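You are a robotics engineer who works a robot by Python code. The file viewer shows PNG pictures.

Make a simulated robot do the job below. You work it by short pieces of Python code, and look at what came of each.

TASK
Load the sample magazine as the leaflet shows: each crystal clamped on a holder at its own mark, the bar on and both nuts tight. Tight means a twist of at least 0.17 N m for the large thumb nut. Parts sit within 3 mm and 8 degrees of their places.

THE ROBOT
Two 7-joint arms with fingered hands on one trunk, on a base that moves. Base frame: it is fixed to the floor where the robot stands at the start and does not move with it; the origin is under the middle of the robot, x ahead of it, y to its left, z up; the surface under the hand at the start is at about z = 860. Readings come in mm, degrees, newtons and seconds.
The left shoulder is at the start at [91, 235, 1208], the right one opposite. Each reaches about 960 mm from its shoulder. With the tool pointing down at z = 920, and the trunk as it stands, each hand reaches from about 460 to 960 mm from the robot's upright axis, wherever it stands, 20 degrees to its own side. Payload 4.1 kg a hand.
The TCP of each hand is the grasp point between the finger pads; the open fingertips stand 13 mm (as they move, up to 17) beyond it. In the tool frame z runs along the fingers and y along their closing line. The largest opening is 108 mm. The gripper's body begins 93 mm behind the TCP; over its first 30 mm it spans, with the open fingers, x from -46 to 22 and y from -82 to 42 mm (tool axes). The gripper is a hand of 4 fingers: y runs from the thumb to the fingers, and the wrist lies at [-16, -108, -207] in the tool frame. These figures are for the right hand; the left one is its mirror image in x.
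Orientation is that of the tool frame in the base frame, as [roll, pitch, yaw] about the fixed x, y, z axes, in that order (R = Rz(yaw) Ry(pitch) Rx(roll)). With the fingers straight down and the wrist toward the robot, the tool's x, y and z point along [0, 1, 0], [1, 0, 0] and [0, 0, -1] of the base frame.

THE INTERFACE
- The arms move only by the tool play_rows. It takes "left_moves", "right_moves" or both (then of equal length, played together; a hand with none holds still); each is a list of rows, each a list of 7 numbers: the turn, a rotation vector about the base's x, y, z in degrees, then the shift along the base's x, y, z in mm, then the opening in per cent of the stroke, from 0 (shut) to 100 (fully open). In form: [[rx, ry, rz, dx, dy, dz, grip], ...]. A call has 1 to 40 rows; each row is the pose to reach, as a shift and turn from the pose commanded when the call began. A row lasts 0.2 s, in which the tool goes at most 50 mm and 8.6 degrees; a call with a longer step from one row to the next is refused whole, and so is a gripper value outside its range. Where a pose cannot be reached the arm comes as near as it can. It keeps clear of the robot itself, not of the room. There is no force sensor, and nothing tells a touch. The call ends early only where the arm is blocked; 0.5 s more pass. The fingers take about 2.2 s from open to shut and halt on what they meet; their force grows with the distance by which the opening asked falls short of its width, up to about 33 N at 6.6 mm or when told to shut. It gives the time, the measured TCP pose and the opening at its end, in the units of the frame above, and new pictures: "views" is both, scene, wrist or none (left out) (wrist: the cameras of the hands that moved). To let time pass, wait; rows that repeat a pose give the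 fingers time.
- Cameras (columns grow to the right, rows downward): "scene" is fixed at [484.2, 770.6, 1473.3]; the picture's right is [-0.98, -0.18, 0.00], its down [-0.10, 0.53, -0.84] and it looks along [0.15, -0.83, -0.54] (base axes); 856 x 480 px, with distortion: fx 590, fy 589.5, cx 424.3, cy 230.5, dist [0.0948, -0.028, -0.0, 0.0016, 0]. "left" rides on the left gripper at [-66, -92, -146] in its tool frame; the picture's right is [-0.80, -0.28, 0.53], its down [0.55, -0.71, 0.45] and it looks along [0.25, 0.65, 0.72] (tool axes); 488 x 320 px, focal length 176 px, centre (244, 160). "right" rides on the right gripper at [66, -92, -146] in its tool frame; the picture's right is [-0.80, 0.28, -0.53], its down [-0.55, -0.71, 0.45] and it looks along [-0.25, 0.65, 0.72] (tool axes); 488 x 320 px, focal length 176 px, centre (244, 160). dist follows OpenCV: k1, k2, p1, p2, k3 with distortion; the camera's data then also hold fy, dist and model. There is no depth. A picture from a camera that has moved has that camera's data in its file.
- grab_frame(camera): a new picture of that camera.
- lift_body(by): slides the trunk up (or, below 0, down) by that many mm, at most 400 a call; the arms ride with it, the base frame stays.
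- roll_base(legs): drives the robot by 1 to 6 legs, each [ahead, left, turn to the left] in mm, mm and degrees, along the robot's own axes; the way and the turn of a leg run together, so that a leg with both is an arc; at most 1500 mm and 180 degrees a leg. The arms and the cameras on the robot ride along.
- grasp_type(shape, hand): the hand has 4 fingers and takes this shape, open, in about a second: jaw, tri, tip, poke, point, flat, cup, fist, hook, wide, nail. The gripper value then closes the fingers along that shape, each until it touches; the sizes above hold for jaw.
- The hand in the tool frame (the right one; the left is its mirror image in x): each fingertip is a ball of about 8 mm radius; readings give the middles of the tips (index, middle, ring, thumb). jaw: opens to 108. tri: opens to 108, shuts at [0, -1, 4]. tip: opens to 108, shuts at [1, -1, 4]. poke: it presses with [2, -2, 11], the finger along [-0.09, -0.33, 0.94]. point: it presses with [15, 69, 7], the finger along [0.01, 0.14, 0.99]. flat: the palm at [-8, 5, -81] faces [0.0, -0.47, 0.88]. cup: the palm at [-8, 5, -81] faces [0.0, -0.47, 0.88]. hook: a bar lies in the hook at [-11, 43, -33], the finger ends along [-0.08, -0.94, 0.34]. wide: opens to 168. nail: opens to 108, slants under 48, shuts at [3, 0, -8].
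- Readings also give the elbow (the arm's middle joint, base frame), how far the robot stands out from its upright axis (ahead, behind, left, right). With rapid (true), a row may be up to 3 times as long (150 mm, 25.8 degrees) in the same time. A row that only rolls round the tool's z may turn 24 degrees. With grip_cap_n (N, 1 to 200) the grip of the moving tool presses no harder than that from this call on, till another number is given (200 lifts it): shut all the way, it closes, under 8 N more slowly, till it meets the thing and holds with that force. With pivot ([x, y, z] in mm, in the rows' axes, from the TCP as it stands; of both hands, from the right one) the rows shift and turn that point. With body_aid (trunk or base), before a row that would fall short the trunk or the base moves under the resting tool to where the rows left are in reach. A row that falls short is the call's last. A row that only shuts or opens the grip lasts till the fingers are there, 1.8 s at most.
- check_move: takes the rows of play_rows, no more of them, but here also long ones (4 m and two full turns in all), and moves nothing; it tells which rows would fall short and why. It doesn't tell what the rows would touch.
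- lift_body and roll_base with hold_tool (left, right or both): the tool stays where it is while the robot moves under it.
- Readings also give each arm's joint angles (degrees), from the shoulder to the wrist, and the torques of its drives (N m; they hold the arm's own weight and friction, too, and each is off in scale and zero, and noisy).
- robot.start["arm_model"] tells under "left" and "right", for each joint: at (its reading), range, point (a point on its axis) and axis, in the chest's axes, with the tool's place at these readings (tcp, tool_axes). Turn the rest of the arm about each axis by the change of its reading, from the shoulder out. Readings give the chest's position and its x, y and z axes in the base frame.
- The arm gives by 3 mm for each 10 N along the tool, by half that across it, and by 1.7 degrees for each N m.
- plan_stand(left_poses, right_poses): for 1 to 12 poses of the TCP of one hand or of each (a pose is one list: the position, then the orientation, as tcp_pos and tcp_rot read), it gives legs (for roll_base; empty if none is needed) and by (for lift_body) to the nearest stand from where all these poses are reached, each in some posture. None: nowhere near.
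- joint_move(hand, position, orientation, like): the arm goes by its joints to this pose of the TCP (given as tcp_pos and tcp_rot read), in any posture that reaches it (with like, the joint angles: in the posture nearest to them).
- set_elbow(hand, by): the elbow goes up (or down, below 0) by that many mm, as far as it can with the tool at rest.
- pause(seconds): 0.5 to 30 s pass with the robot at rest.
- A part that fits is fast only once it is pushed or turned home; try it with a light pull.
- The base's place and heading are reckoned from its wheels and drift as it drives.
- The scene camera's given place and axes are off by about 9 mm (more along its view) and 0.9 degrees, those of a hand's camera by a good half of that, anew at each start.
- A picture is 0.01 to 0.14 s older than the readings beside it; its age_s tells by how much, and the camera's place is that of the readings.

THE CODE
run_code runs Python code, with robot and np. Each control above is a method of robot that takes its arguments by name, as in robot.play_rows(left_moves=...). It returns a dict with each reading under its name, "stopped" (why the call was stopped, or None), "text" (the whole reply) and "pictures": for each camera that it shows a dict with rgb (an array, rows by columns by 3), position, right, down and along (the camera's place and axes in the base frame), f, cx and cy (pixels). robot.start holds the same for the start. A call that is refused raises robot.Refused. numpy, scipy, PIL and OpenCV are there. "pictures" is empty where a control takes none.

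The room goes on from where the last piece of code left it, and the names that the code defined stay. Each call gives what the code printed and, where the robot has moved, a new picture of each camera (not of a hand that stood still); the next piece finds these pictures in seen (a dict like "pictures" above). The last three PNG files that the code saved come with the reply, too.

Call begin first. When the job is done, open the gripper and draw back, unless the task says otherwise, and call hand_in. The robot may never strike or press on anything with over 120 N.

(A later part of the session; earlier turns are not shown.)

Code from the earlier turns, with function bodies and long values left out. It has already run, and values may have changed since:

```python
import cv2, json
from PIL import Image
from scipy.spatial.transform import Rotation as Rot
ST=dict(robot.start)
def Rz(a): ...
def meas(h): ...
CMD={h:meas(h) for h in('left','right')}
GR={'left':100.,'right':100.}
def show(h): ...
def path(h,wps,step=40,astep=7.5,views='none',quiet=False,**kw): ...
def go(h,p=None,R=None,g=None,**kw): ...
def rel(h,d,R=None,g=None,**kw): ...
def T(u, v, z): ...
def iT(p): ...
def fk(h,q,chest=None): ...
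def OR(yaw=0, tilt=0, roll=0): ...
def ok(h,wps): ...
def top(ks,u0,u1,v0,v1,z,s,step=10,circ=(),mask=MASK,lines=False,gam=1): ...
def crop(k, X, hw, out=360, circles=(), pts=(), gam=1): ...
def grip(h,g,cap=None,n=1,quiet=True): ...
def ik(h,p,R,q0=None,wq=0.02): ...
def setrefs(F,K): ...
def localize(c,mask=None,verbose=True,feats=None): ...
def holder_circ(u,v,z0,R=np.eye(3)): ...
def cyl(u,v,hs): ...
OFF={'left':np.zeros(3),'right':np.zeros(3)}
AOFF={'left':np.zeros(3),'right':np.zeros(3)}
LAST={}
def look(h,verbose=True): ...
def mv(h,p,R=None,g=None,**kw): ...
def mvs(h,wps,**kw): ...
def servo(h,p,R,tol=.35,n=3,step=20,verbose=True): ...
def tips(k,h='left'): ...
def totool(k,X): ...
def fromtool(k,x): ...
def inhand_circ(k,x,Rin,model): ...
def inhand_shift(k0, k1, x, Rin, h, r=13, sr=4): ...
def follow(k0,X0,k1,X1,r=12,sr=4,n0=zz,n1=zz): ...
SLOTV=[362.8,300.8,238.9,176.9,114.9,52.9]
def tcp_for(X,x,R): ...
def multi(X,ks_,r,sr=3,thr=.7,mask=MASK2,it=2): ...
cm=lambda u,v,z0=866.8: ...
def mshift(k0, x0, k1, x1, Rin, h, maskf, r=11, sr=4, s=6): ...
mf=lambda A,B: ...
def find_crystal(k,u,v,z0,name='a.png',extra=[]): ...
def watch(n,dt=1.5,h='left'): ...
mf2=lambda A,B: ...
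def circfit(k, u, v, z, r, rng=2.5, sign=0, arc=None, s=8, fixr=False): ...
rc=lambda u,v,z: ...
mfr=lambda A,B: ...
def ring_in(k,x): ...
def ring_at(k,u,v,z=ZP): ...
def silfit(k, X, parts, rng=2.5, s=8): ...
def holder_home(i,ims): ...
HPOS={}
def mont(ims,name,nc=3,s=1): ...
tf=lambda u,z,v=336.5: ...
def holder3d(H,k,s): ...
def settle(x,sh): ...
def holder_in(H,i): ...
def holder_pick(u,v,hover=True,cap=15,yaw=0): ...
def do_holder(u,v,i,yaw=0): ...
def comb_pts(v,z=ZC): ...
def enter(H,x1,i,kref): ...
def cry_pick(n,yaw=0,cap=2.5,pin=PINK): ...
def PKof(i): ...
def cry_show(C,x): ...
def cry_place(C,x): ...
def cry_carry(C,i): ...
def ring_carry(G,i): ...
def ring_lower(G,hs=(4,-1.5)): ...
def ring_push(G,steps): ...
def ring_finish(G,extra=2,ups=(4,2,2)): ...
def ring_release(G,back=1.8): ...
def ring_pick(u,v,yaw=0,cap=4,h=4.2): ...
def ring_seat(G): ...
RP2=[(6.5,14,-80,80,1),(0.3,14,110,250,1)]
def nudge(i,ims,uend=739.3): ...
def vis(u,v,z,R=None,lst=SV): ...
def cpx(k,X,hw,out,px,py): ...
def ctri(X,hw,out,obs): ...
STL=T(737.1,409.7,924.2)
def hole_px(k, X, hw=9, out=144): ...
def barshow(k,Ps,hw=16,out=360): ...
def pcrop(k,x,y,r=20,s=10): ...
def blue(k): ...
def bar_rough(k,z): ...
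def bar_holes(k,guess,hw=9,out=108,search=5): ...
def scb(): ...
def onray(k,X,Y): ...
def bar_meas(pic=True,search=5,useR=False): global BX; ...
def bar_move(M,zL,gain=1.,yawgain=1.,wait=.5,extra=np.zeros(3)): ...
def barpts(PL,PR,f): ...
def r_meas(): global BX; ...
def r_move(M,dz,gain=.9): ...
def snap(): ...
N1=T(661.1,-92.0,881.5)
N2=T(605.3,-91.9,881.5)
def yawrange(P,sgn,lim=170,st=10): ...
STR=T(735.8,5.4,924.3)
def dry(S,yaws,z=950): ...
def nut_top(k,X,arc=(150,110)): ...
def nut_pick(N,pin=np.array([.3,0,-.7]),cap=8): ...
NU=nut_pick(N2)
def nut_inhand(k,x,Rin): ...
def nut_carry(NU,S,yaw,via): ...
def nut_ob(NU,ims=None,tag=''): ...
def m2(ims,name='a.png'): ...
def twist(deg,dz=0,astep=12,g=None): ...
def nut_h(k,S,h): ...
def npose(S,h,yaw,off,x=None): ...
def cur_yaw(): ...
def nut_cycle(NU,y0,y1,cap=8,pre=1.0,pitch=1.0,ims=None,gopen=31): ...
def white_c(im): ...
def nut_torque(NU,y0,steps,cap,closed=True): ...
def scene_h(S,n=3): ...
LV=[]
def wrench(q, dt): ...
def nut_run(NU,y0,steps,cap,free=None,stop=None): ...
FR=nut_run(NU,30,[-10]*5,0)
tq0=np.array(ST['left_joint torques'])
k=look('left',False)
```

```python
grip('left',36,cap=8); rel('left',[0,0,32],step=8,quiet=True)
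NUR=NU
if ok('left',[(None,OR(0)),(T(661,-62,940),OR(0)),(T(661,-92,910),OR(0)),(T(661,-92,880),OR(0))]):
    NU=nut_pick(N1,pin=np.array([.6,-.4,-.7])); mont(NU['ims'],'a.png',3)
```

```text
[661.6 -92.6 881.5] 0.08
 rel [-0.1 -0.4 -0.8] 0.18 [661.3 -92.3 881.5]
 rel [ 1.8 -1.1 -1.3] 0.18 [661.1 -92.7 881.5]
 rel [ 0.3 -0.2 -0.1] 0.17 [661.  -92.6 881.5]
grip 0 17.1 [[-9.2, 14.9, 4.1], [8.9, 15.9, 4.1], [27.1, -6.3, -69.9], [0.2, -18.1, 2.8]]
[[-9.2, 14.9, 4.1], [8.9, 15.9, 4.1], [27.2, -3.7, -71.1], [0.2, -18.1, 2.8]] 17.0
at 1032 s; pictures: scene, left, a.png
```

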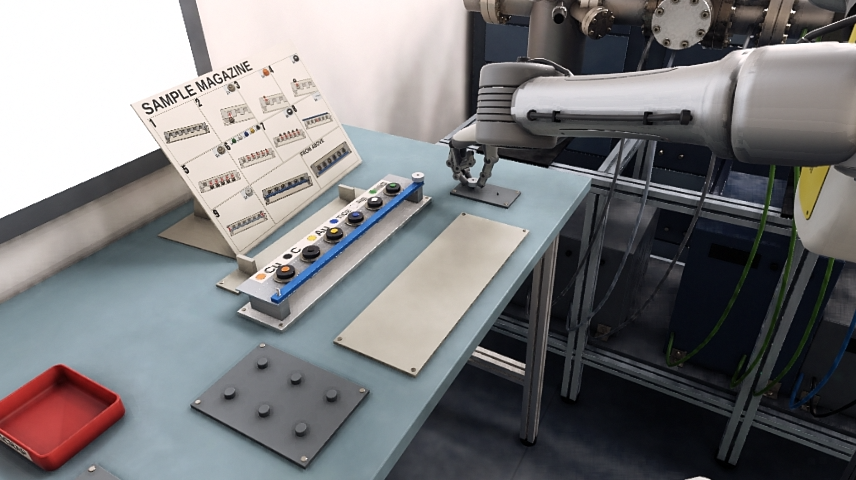

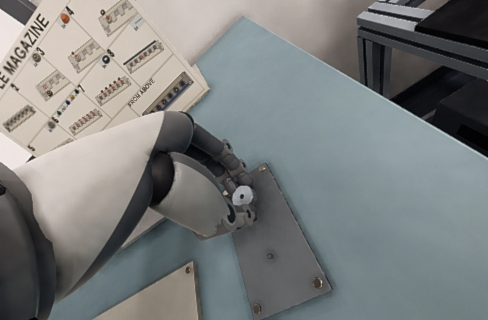

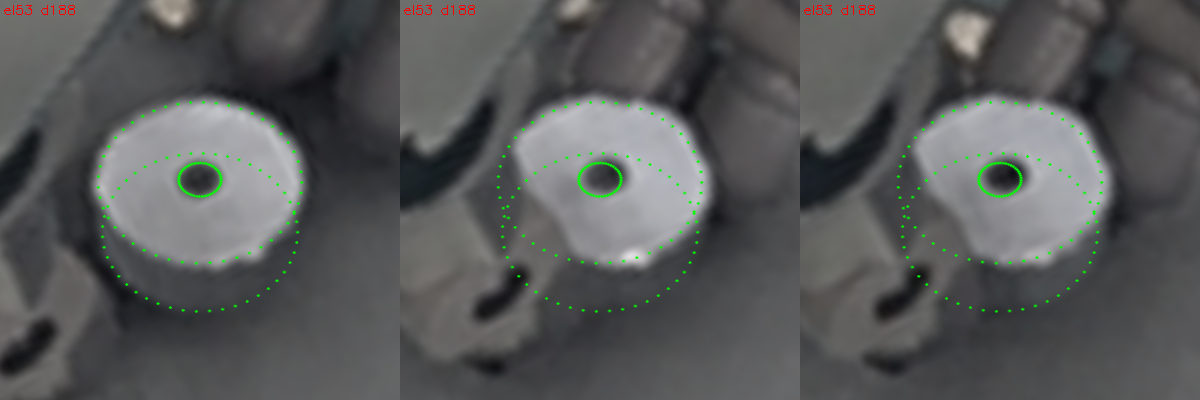

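```python
nut_carry(NU,STL,0,[T(640,0,935),T(640,380,950)])
print(ST['left_joint angles'],ST['left_elbow'],LAST['left']['raw']['nf'])
```

```text
in hand [ 0.1  0.7 -0.1] (np.float64(662.56), np.float64(-93.08), np.float64(2.44), 0.07)
in hand [ 0.3  1.2 -0.1] (np.float64(737.87), np.float64(410.03), np.float64(2.5), 0.07) [ 0.8  0.3 31.6]
in hand [ 0.2  1.1 -0.1] (np.float64(736.47), np.float64(410.32), np.float64(2.42), 0.07) [-0.6  0.6 17.3]
in hand [-0.1  0.8 -0.1] (np.float64(737.04), np.float64(408.83), np.float64(2.41), 0.08) [-0.1 -0.9 17.5]
in hand [ 0.1  0.9 -0.1] (np.float64(737.65), np.float64(409.98), np.float64(2.37), 0.05) [ 0.6  0.3 17.3]
[75.2, 61.3, -100.0, 97.9, 41.5, -42.4, 82.4] [566.7, 451.9, 1285.7] 11
at 1041 s; pictures: scene, left, a.png
```

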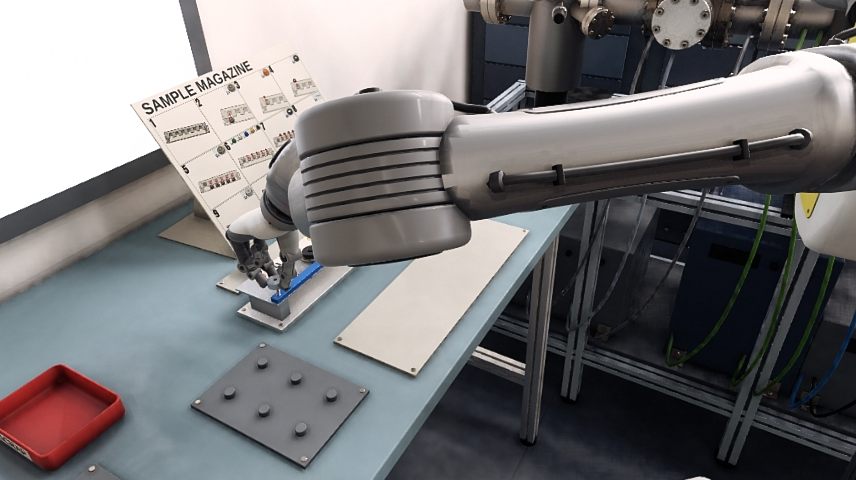

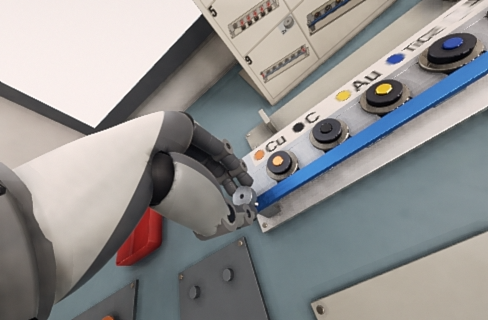

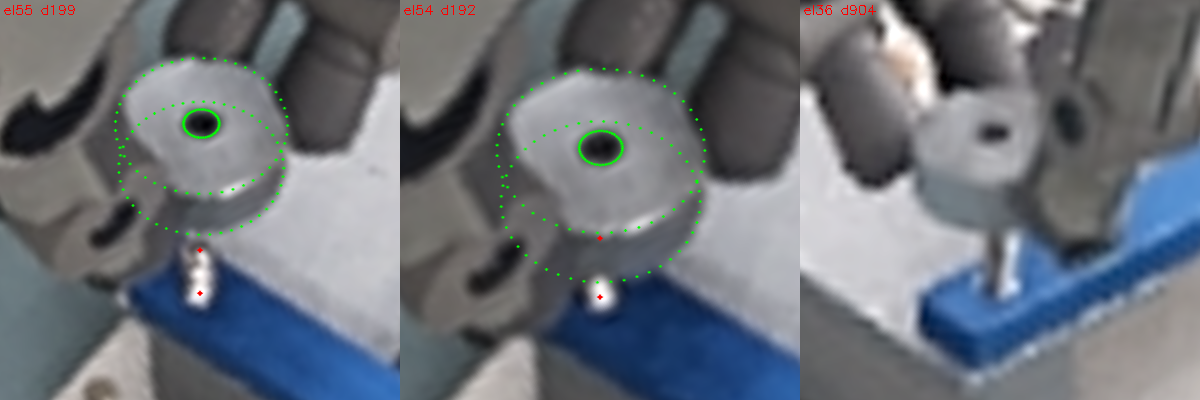

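```python
ims=[]
rel('left',T(-.7,-.45,-1.2),quiet=True); k=nut_ob(NU,ims); o0=OFF['left'][2]
for j in range(9):
    e=iT(fromtool(k,nut_inhand(k,NU['x'],NU['Rin'])[0])-STL)
    c=-.5*e[:2] if np.hypot(*e[:2])>.5 else np.zeros(2)
    rel('left',T(c[0],c[1],-1.6),quiet=True); k=nut_ob(NU,ims)
    if OFF['left'][2]-o0>1.7: break
m2(ims[:5]); m2(ims[5:],'b.png') if len(ims)>5 else None
```

```text
tcp [-0.8 -1.2 16.1] off [ 0.9 -2.1  0.6] hole in hand [ 0.1  1.  -0.1] nut [ 0.2 -1.  16.1] open 16.7 nf 11
 tcp [-1.7 -0.2 14.2] off [ 0.1 -1.7  0.3] hole in hand [-0.2  1.  -0.1] nut [-0.8 -0.4 14.3] open 15.5 nf 12
 tcp [-0.7  0.4 12.9] off [ 0.7 -1.3  0.6] hole in hand [-0.2  1.  -0.1] nut [ 0.3  0.2 13. ] open 17.0 nf 10
 tcp [-0.3 -0.5 10.7] off [ 1.1 -2.1  0. ] hole in hand [-0.2  0.9 -0.1] nut [ 0.6 -0.6 10.8] open 16.6 nf 10
 tcp [-1.   0.6  9.7] off [ 0.7 -1.4  0.6] hole in hand [ 0.1  0.9 -0.1] nut [-0.2  0.7  9.7] open 17.4 nf 10
 tcp [-0.7 -0.3  7.4] off [ 1. -2. -0.] hole in hand [ 0.2  0.8 -0.1] nut [ 0.2 -0.1  7.5] open 17.4 nf 9
 tcp [-0.9 -0.1  6. ] off [ 0.7 -1.8  0.1] hole in hand [ 0.1  0.7 -0.1] nut [-0.2 -0.1  6.1] open 17.4 nf 9
 tcp [-1.1 -0.1  5.8] off [ 0.6 -1.8  1.5] hole in hand [ 0.3  1.  -0.1] nut [-0.   0.2  5.8] open 16.7 nf 8
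 tcp [-1.  -0.1  5.3] off [ 0.7 -1.8  2.6] hole in hand [ 0.6  1.2 -0.1] nut [0.3 0.5 5.3] open 16.8 nf 8
at 1047 s; pictures: scene, left, a.png, b.png
```

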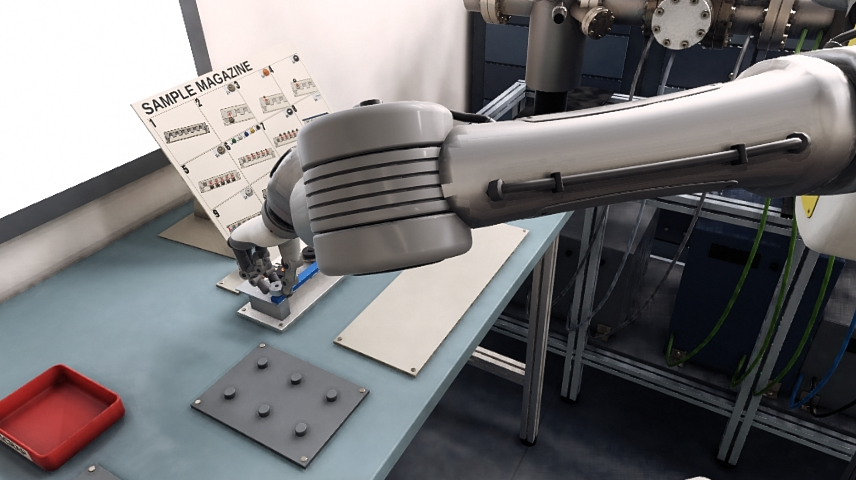

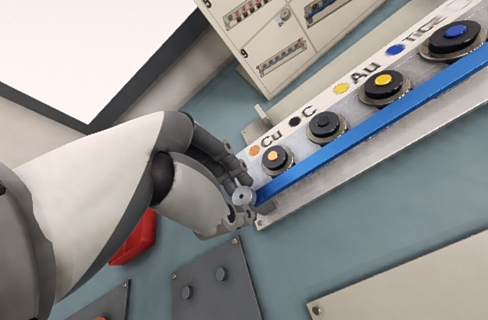

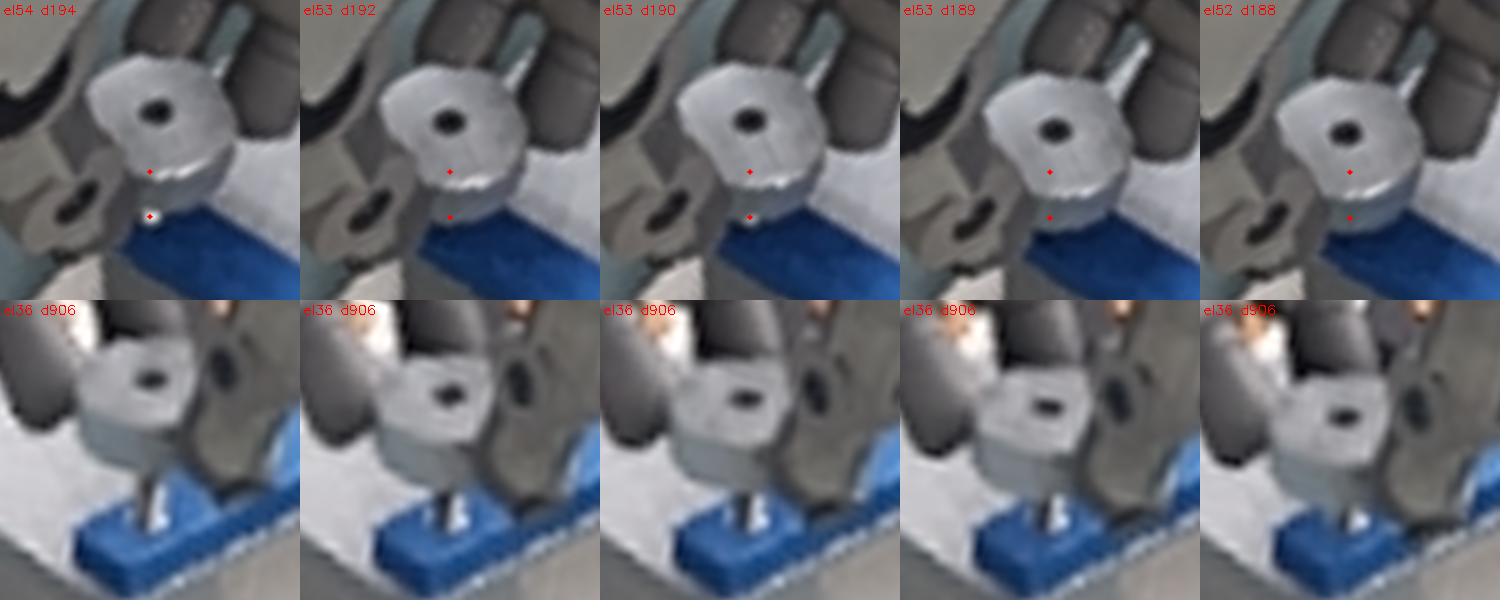

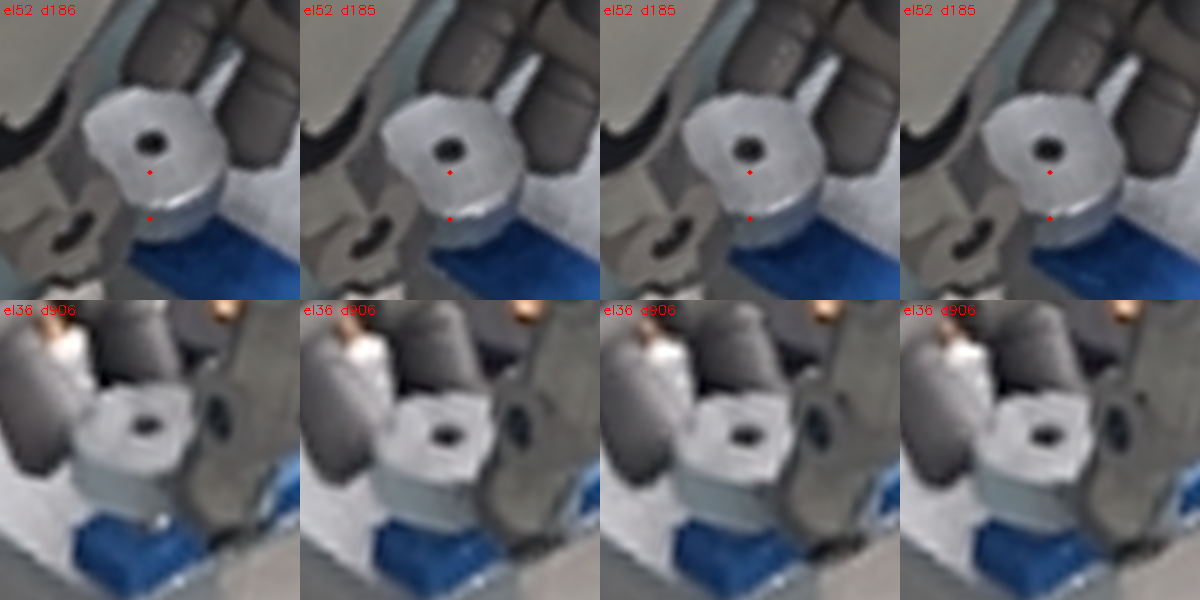

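```python
NU['off']=T(.7,-1.8,.4); NU['h']=6.1; NU['turn']=80; XN=np.array([.1,.7,-.1])
print(ok('left',[npose(STL,6,y,NU['off']) for y in (-40,-85,-40,0,45)]))
path('left',[npose(STL,5.0-.2*i/10,-8*i,NU['off']) for i in range(1,11)],astep=8.5,quiet=True); k=look('left'); print(ST['left_joint angles'],ST['left_elbow'])
XN=np.array([.5,-.6,-.8]); NU['pre']=1.1; ims=[]
for j in range(4):
    if nut_cycle(NU,40,-85,ims=ims,pitch=.8,pre=.9): break
print(ST['left_joint angles'],ST['left_elbow'])
m2(ims)
```

```text
True
look left tcp [738.01, 410.52, 929.72] rot [-0.24, -0.18, -79.78] off [ 1.8 -1.6  1.2] nf 6 dp [ 0.4 -0.4  1. ] open 17.2
[70.0, 51.3, -75.6, 62.3, 125.2, -59.1, -69.2] [577.6, 400.7, 1246.7]
t 1060 h 5.60 lat -0.08 x [ 0.3 -0.9 -0.9] | turn 205 open 16.4 15.6 yawerr 0.24 off [ 1.5 -2.1  1.7] [[-9.9, 13.7], [9.6, 14.8], [1.0, -18.9]]
t 1069 h 5.20 lat 0.11 x [ 0.7  0.  -0.5] | turn 330 open 17.8 16.1 yawerr 0.26 off [ 1.5 -1.6  1.7] [[-9.8, 14.0], [10.1, 14.3], [1.7, -18.9]]
t 1079 h 4.89 lat 0.11 x [ 1.1  0.3 -1. ] | turn 455 open 16.2 15.5 yawerr -0.01 off [ 1.3 -2.1  1.3] [[-9.5, 12.0], [9.7, 14.2], [1.4, -19.7]]
t 1088 h 4.67 lat 0.05 x [ 1.  -0.6 -0.2] | turn 580 open 18.7 18.2 yawerr 0.35 off [ 1.5 -2.4  2. ] [[-10.1, 13.1], [9.9, 14.3], [1.3, -21.0]]
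[70.6, 49.7, -74.5, 59.0, 125.9, -63.7, -74.3] [584.8, 388.6, 1240.3]
at 1088 s; pictures: scene, left, a.png
```

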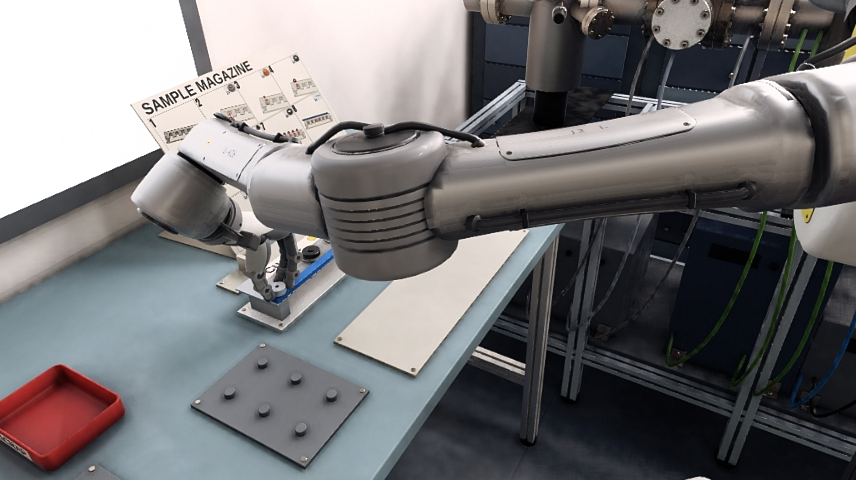

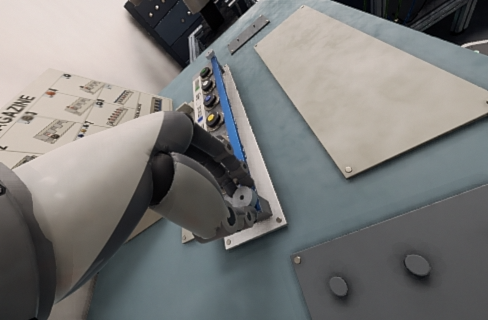

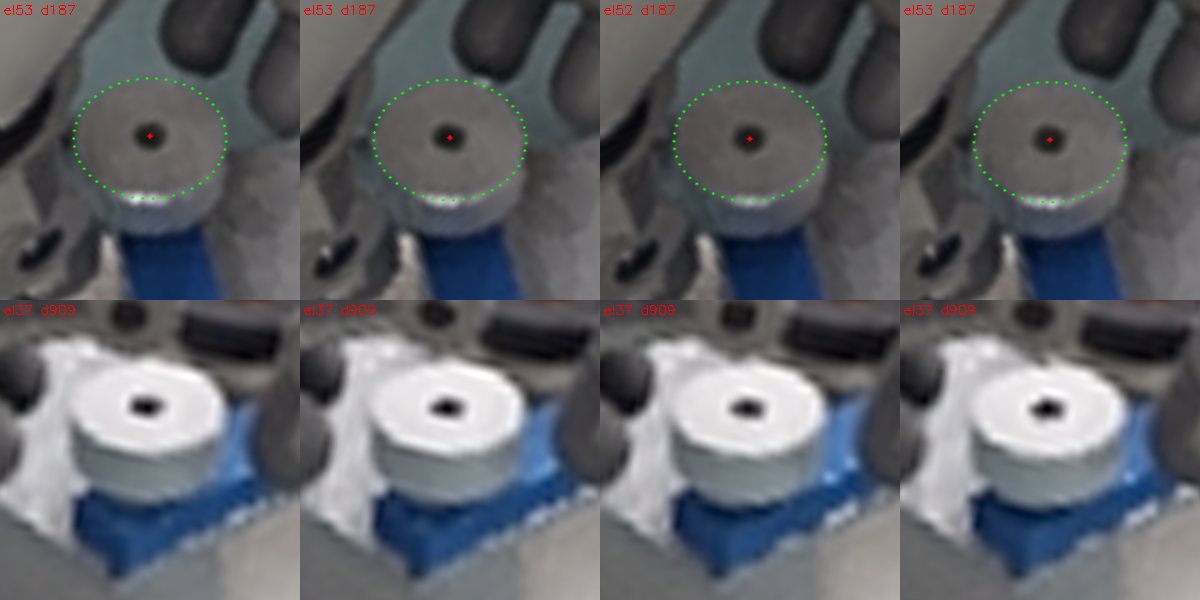

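```python
def rim_y(im):
    g=im[...,0].astype(float)[:,120:175].mean(1); y0=125; hi=np.median(g[128:140]); lo=np.median(g[172:185]); t=(hi+lo)/2
    i=y0+np.argmax(g[y0:]<t); return i-1+(g[i-1]-t)/(g[i-1]-g[i])
def relh(im): return round((155-rim_y(im))/6.25/np.cos(np.radians(37)),2)
print([relh(a[1]) for a in ims])
XN=np.array([.5,-.6,-.5]); NU['off']=T(.9,-1.9,.7); ims=[]; hs=[]
for j in range(12):
    if nut_cycle(NU,40,-85,ims=ims,pitch=.8,pre=.1): break
    hs.append(relh(ims[-1][1])); print('   scene',hs[-1])
    if len(hs)>2 and hs[-3]-hs[-1]<.2: break
m2(ims[-5:])
```

```text
[np.float64(0.82), np.float64(0.63), np.float64(0.28), np.float64(-0.04)]
t 1098 h 4.62 lat -0.02 x [ 1.  -0.4 -1. ] | turn 705 open 20.6 19.6 yawerr 0.21 off [ 1.7 -1.6  1.5] [[-9.2, 15.5], [10.2, 13.8], [1.4, -19.5]]
   scene -0.38
t 1108 h 4.35 lat 0.04 x [ 0.6  0.7 -0.5] | turn 830 open 18.5 18.8 yawerr 0.15 off [ 2.  -0.9  1.6] [[-9.8, 15.1], [9.5, 14.7], [0.8, -18.3]]
   scene -0.6
t 1118 h 4.02 lat 0.03 x [-0.5 -0.4  0.1] | turn 955 open 16.5 16.2 yawerr 0.37 off [ 2.  -1.3  2.4] [[-9.6, 14.2], [8.6, 15.4], [1.1, -18.6]]
   scene -0.92
t 1127 h 3.90 lat -0.08 x [ 0.3 -0.4 -0.2] | turn 1080 open 19.8 18.9 yawerr 0.11 off [ 2.3 -1.6  2. ] [[-9.0, 15.0], [9.5, 13.9], [0.6, -19.0]]
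   scene -1.19
t 1137 h 3.37 lat -0.07 x [ 0.8 -0.2 -0.6] | turn 1205 open 16.5 17.5 yawerr 0.20 off [ 2.4 -1.2  2.3] [[-9.6, 14.9], [9.7, 14.5], [1.7, -18.3]]
   scene -1.46
t 1146 h 3.15 lat -0.08 x [ 0.2 -0.7 -0.3] | turn 1330 open 17.8 16.4 yawerr 0.13 off [ 2.1 -1.9  2. ] [[-9.9, 14.4], [8.3, 14.5], [0.8, -19.2]]
   scene -1.81
t 1157 h 2.82 lat 0.16 x [ 0.6 -0.1 -0.4] | turn 1455 open 13.6 14.2 yawerr 0.22 off [ 2.  -1.3  1.8] [[-8.6, 15.1], [10.1, 13.3], [1.0, -18.3]]
   scene 5.98
at 1157 s; pictures: scene, left, a.png
```

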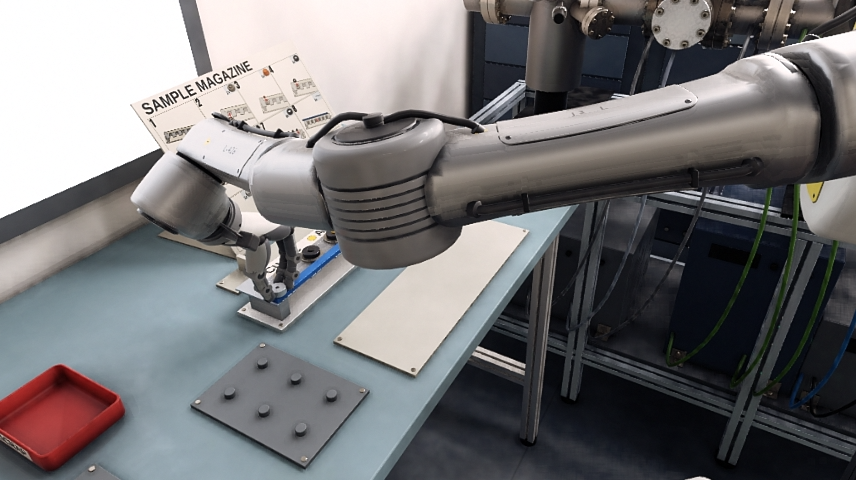

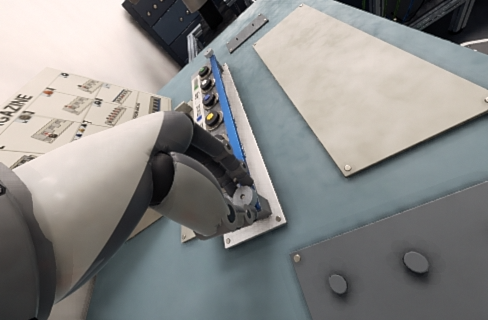

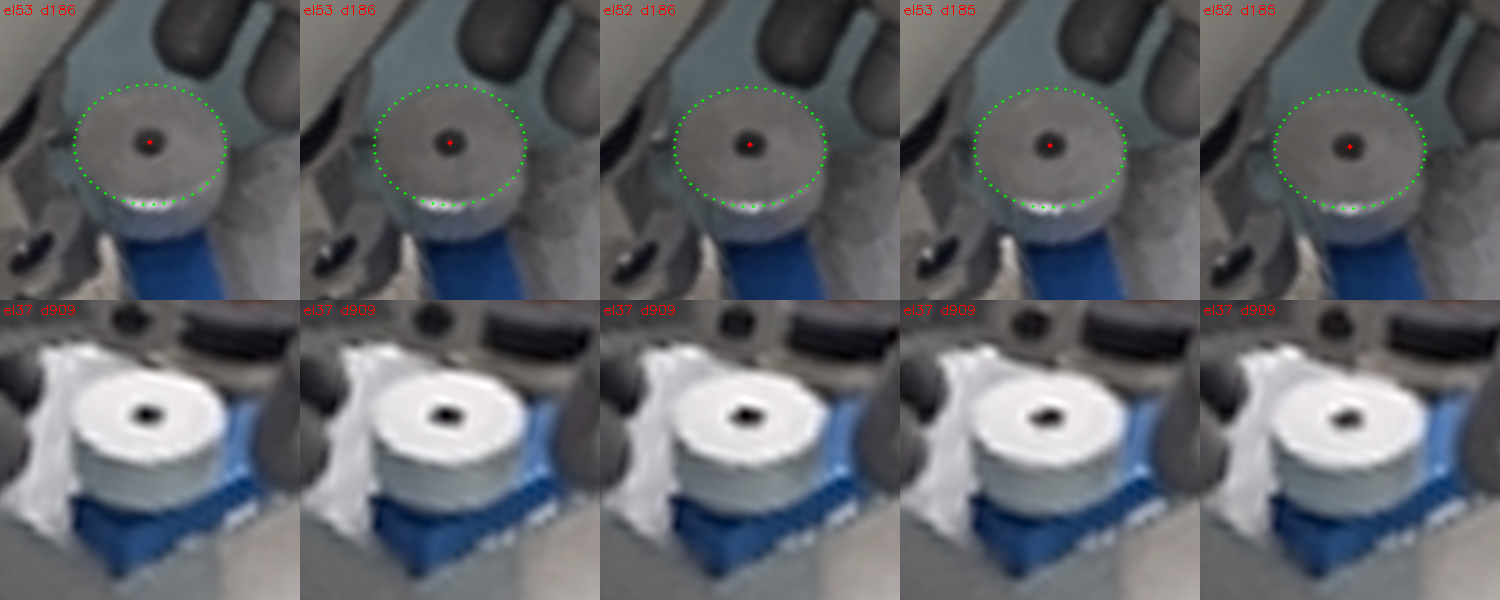

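```python
def rim_y(im):
    g=im[...,0].astype(float)[:,120:175].mean(1); y0=140; hi=np.median(g[138:148]); lo=np.median(g[180:192]); t=(hi+lo)/2
    i=y0+np.argmax(g[y0:]<t); return i-1+(g[i-1]-t)/(g[i-1]-g[i])
hs=[relh(a[1]) for a in ims]; print(hs); ims=[]
for j in range(5):
    if nut_cycle(NU,40,-85,ims=ims,pitch=.8 if j==0 else .3,pre=.1): break
    hs.append(relh(ims[-1][1])); print('   scene',hs[-1])
    if hs[-2]-hs[-1]<.1: break
m2(ims[-5:])
```

```text
[np.float64(-0.38), np.float64(-0.62), np.float64(-0.94), np.float64(-1.21), np.float64(-1.44), np.float64(-1.79), np.float64(-2.08)]
t 1167 h 2.62 lat -0.01 x [ 0.5 -0.1  0.1] | turn 1580 open 17.3 16.7 yawerr 0.18 off [ 1.7 -1.7  2.1] [[-9.6, 14.0], [9.7, 13.4], [0.9, -18.6]]
   scene -2.41
t 1177 h 2.60 lat 0.11 x [-0.3 -0.3 -0.2] | turn 1705 open 19.0 16.8 yawerr 0.26 off [ 1.8 -1.5  2. ] [[-9.2, 15.4], [10.0, 14.0], [0.8, -18.8]]
   scene -2.5
at 1177 s; pictures: scene, a.png
```

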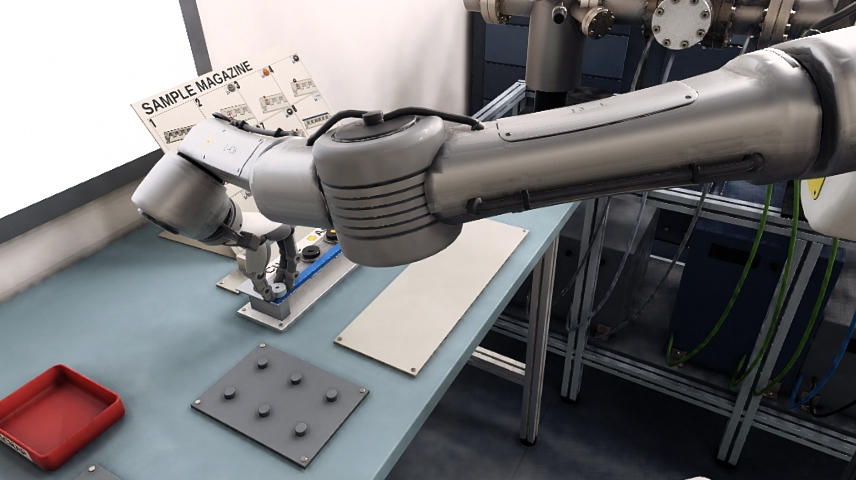

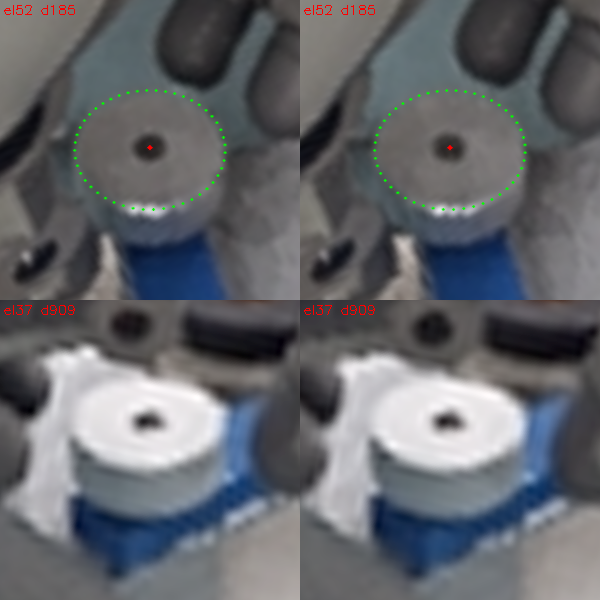

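```python
scene_hR=scene_h
def scene_h(S,n=2): return [float(relh(crop(scb(),S+[0,0,-3],24,300,gam=.8))) for j in range(n)]
NU['h']=2.6; NU['off']=T(.7,-1.9,.5); XN=np.array([.5,-.7,-.7])
FL=nut_run(NU,30,[-10]*6,0)
T4=nut_run(NU,30,[-10]*6,24,FL,stop=.85)
tq0=np.array(ST['left_joint torques']); grip('left',31); k=look('left',False); print('released yaw',(Rz(20)@AOFF['left']).round(2), wrench(np.array(ST['left_joint angles']),tq0-np.array(ST['left_joint torques'])).round(2))
```

```text
scene h [-2.5, -2.5] x [ 0.1 -0.4 -1. ]
y 30 cam -0.08 meas -0.10  tq [-0.8 -1.7 -0.6  0.2] open 32.9 
y 20 cam -0.08 meas -0.10  tq [-0.8 -1.6 -0.6  0.3] open 32.9 
y 10 cam 0.08 meas 0.00  tq [-0.6 -1.5 -0.5  0.3] open 32.9 
y 0 cam 0.25 meas 0.30  tq [-0.9 -1.3 -0.1  0.3] open 32.9 
y -10 cam 0.06 meas -0.10  tq [-1.6 -1.2 -0.1  0.3] open 32.9 
y -20 cam -0.01 meas -0.10  tq [-2.5 -1.1  0.1  0.3] open 32.9 
y -30 cam 0.03 meas 0.10  tq [-3.1 -0.9  0.2  0.3] open 32.9 
scene h [-2.54, -2.56] x [-0.  -0.3 -0.7]
y 30 cam 0.08 meas -0.00 F [-2.6  2.1  0.6] Mz -0.08 tq [-1.3 -2.  -0.2  0.4] open 15.4 [[-11.0, 13.0], [9.4, 13.8], [0.7, -19.5]]
y 20 cam 0.07 meas 0.10 F [-4.3  0.2  1.2] Mz 0.18 tq [-2.2 -2.  -0.5  0.2] open 14.4 [[-10.6, 12.9], [10.1, 12.6], [0.7, -18.0]]
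y 10 cam 0.45 meas 0.60 F [-6.3  0.3  1.1] Mz 0.37 tq [-2.7 -2.1 -0.2  0.1] open 13.5 [[-11.5, 11.7], [10.1, 12.6], [0.1, -18.2]]
y 0 cam 0.19 meas 0.20 F [-4.8 -0.7  0.5] Mz 0.11 tq [-3.1 -1.9 -0.6  0.1] open 13.9 [[-8.1, 12.8], [10.1, 12.6], [1.0, -16.8]]
y -10 cam 0.48 meas 0.40 F [-3.6 -1.2 -1.5] Mz 0.35 tq [-3.1 -2.  -0.   0.1] open 13.6 [[-8.9, 13.3], [10.1, 12.6], [-0.4, -17.1]]
y -20 cam 0.49 meas 0.40 F [-2.8 -3.1 -3.3] Mz 0.49 tq [-4.5 -1.7  0.1 -0.1] open 13.3 [[-9.3, 13.5], [10.1, 12.6], [-0.4, -17.1]]
y -30 cam 0.59 meas 0.60 F [-4.6 -0.3  0.2] Mz 0.19 tq [-5.  -1.6  0.2  0. ] open 13.4 [[-9.3, 13.5], [9.3, 13.2], [-0.4, -17.1]]
released yaw [0.3 0.  0.2] [-4.4 -1.  -0.3  0.   0.1  0.1]
at 1200 s; pictures: scene, left
```

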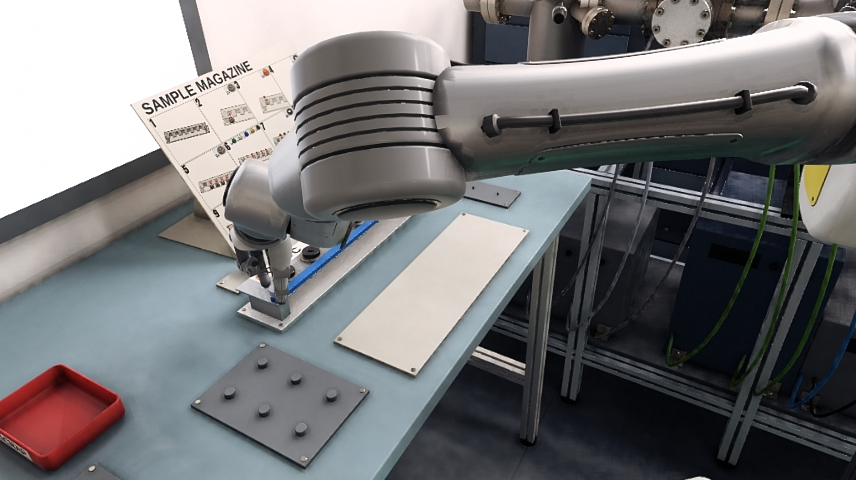

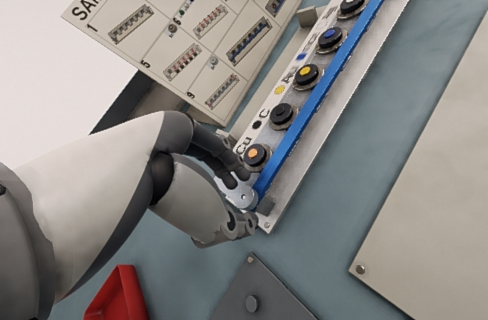

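```python
T5=nut_run(NU,30,[-10]*5,27,FL,stop=.8)
tq0=np.array(ST['left_joint torques']); grip('left',31); k=look('left',False); print('released yaw',(Rz(20)@AOFF['left']).round(2), wrench(np.array(ST['left_joint angles']),tq0-np.array(ST['left_joint torques'])).round(2))
twist(30-cur_yaw(),astep=18); print(scene_h(STL))
```

```text
scene h [-2.52, -2.55] x [-0.1 -0.7 -1. ]
y 30 cam 0.35 meas 0.40 F [ 0.7  0.1 -2.3] Mz -0.18 tq [-0.7 -1.9 -0.8  0.3] open 16.5 [[-10.0, 14.4], [10.2, 13.8], [1.0, -18.0]]
y 20 cam 0.07 meas 0.10 F [-4.3  2.   1.6] Mz 0.26 tq [-1.3 -2.2  0.   0.3] open 13.9 [[-9.1, 13.9], [11.2, 12.2], [1.0, -18.0]]
y 10 cam 0.51 meas 0.40 F [-3.1  6.   1. ] Mz 0.46 tq [ 0.6 -2.   1.3  0.3] open 12.3 [[-8.9, 14.9], [8.8, 12.0], [1.0, -18.0]]
y 0 cam 0.56 meas 0.60 F [-5.2  6.4  2.6] Mz 0.38 tq [-0.6 -2.   1.3  0.2] open 12.9 [[-9.0, 13.6], [8.8, 12.0], [1.0, -18.0]]
y -10 cam 0.79 meas 0.90 F [-2.3  3.3 -0.6] Mz 0.38 tq [-1.2 -1.8  0.9  0.2] open 13.7 [[-9.0, 13.6], [8.8, 12.0], [1.0, -18.0]]
y -20 cam 0.36 meas 0.30 F [ 3.4  6.1 -0.6] Mz 0.23 tq [ 1.1 -1.1  1.7  0.4] open 13.2 [[-9.3, 14.9], [9.1, 10.1], [0.2, -18.5]]
released yaw [-0.1 -0.2  0.1] [ 0.5  7.9  1.2  0.  -0.1  0.1]
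[-2.51, -2.54]
at 1211 s; pictures: scene, left
```

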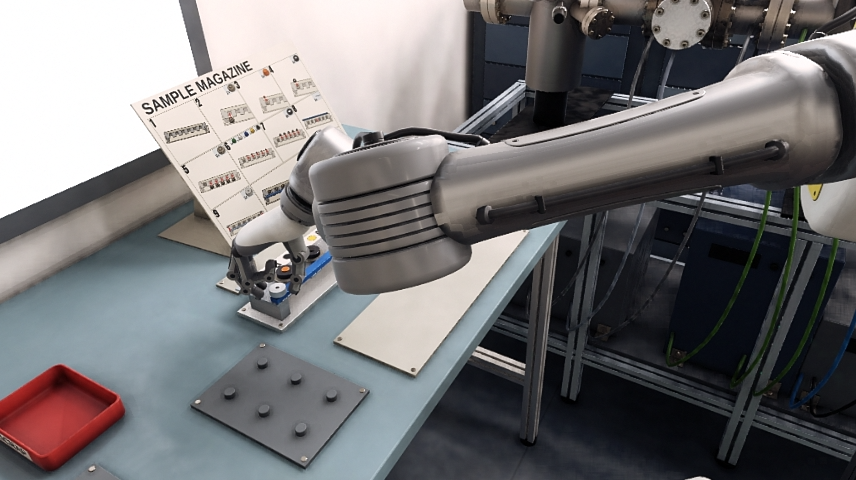

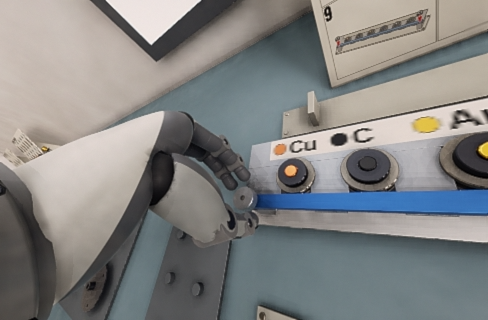

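```python
grip('left',36); rel('left',[0,0,35],step=8,quiet=True)
mv('left',T(760,440,960),OR(0),step=25); FV=[look('left',False)]
KS={}
for i in range(6):
    q=iT(HPOS[i]); mv('left',T(766,q[1]+25,955),OR(0),step=35); KS[i]=look('left',False)
ims=[]
for i in range(6):
    Y,e=silfit(KS[i],PKof(i)-[0,0,4.5],RP2); print(i,iT(Y).round(2),round(e,2),'slot v',SLOTV[i])
    ims.append(crop(KS[i],PKof(i)-[0,0,3],34,400,gam=.7))
mont(ims,'a.png',3)
k=vis(790,490,955,lst=FV); k=vis(790,380,955,lst=FV); k=vis(790,270,955,lst=FV); k=vis(790,160,955,lst=FV); k=vis(790,70,955,lst=FV)
Image.fromarray(top(FV[1:],700,830,-25,440,912,3,step=20)).save('b.png')
L=k; mv('left',T(820,90,975),OR(0,10),step=25); k=look('left',False)
Image.fromarray(cv2.resize(k['rgb'][:200,60:420],None,fx=4,fy=4,interpolation=cv2.INTER_CUBIC)).save('c.png')
```

```text
0 [765.  362.5 910.8] 0.16 slot v 362.8
1 [765.  300.5 910.8] 0.18 slot v 300.8
2 [764.7 238.1 910.8] 0.19 slot v 238.9
3 [764.7 176.2 910.8] 0.16 slot v 176.9
4 [764.5 115.3 910.8] 0.18 slot v 114.9
5 [764.4  53.3 910.8] 0.28 slot v 52.9
1 [788.7 490.3 955.2] 7
2 [790.2 380.  955.6] 10
3 [791.3 269.4 954.4] 15
4 [789.3 158.5 955. ] 20
5 [789.9  72.5 955. ] 22
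at 1231 s; pictures: scene, left, a.png, b.png, c.png
```

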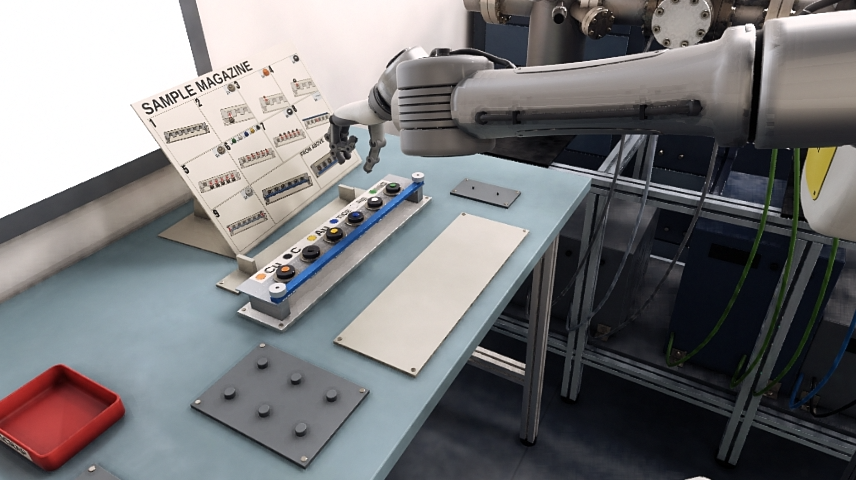

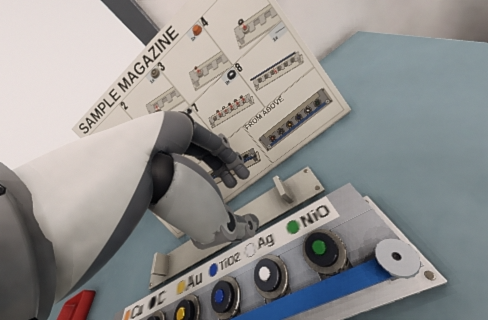

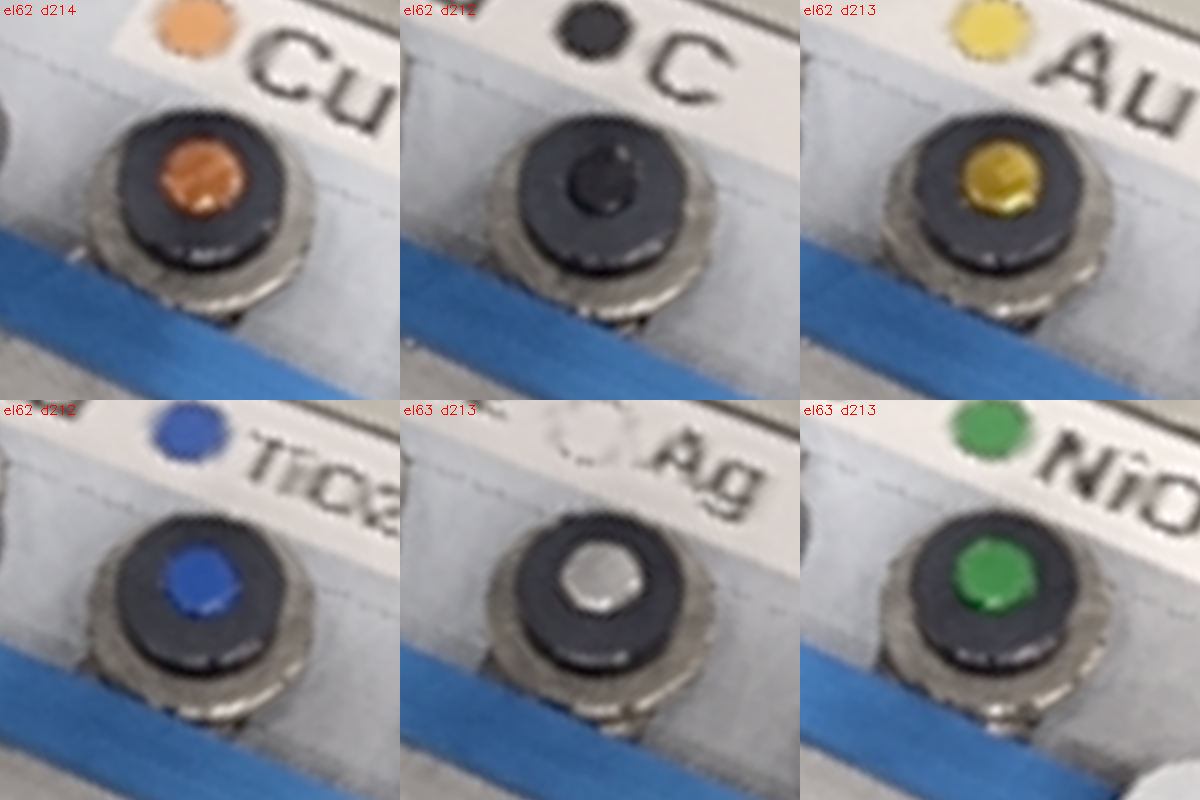

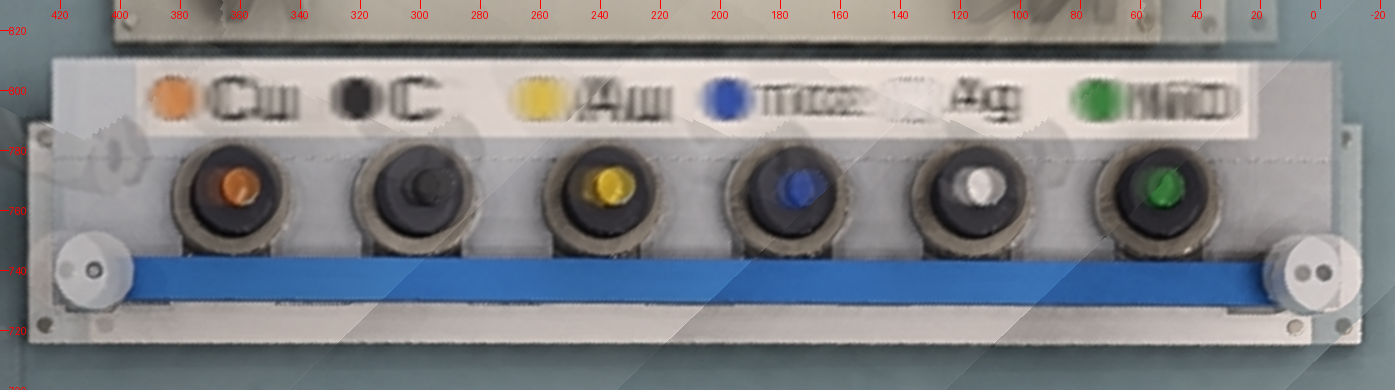

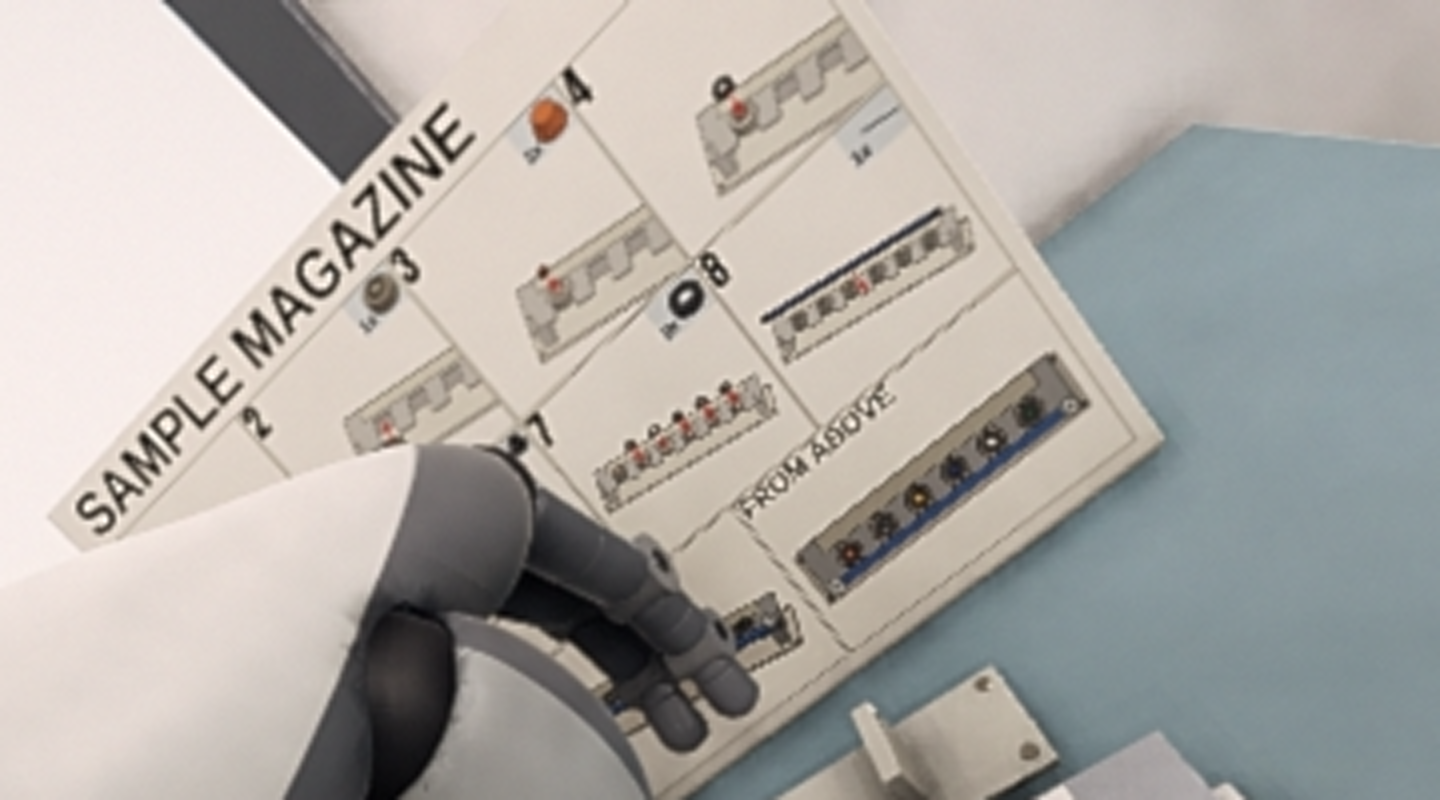

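```python
LV=[]
w=[(T(770,130,975),OR(0,25),15),(T(770,150,965),OR(0,52))]
if ok('left',w+[(T(770,490,965),OR(0,52))]):
    mvs('left',w,astep=6); LV.append(look('left',False))
    for v in (280,400,490):
        mv('left',T(770,v,965),OR(0,52),step=30); LV.append(look('left',False))
    ims=[crop(LV[3],STL-[0,0,7],22,360,gam=.8)]+[crop(LV[j],PKof(i)-[0,0,2],26,360,gam=.7) for i,j in ((0,2),(1,2),(2,1),(3,1),(4,0),(5,0))]+[crop(LV[0],STR-[0,0,7],22,360,gam=.8)]
    mont(ims,'a.png',4)
    w=[(T(720,470,1020),OR(0,30)),(T(600,470,1080),OR(0,0),100)]
    if ok('left',w): mvs('left',w,astep=6,step=30)
show('left'); print(ST['left_opening'],ST['right_opening'],scene_hR(STR),scene_h(STL))
```

```text
left t=1240 pos [ 722.8  235.8 1080.9] rpy [180.   -0.1  69.8] err [-0.4 -2.2  1.4] aerr [ 0.1  0.1 -0. ] open 105.9 stopped None
Traceback (most recent call last):
  File "code160", line 11, in <module>
    show('left'); print(ST['left_opening'],ST['right_opening'],scene_hR(STR),scene_h(STL))
                                                               ~~~~~~~~^^^^^
  File "code146", line 4, in scene_h
    s=scb(); x,y=white_c(crop(s,S+[0,0,-3],24,300,gam=.8)); el=np.arcsin((s['position']-S)[2]/np.linalg.norm(s['position']-S)); o.append(-3+(149.5-y)/6.25/np.cos(el))
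                 ~~~~~~~^^^^^^^^^^^^^^^^^^^^^^^^^^^^^^^^^^
  File "code144", line 3, in white_c
    m=(w>.5).astype(np.uint8); cs,_=cv2.findContours(m,cv2.RETR_EXTERNAL,cv2.CHAIN_APPROX_NONE); c=max(cs,key=cv2.contourArea); f=np.zeros_like(m); cv2.drawContours(f,[c],0,1,-1)
                                                                                                   ~~~^^^^^^^^^^^^^^^^^^^^^^^^
ValueError: max() iterable argument is empty
at 1240 s; pictures: scene, left, a.png
```

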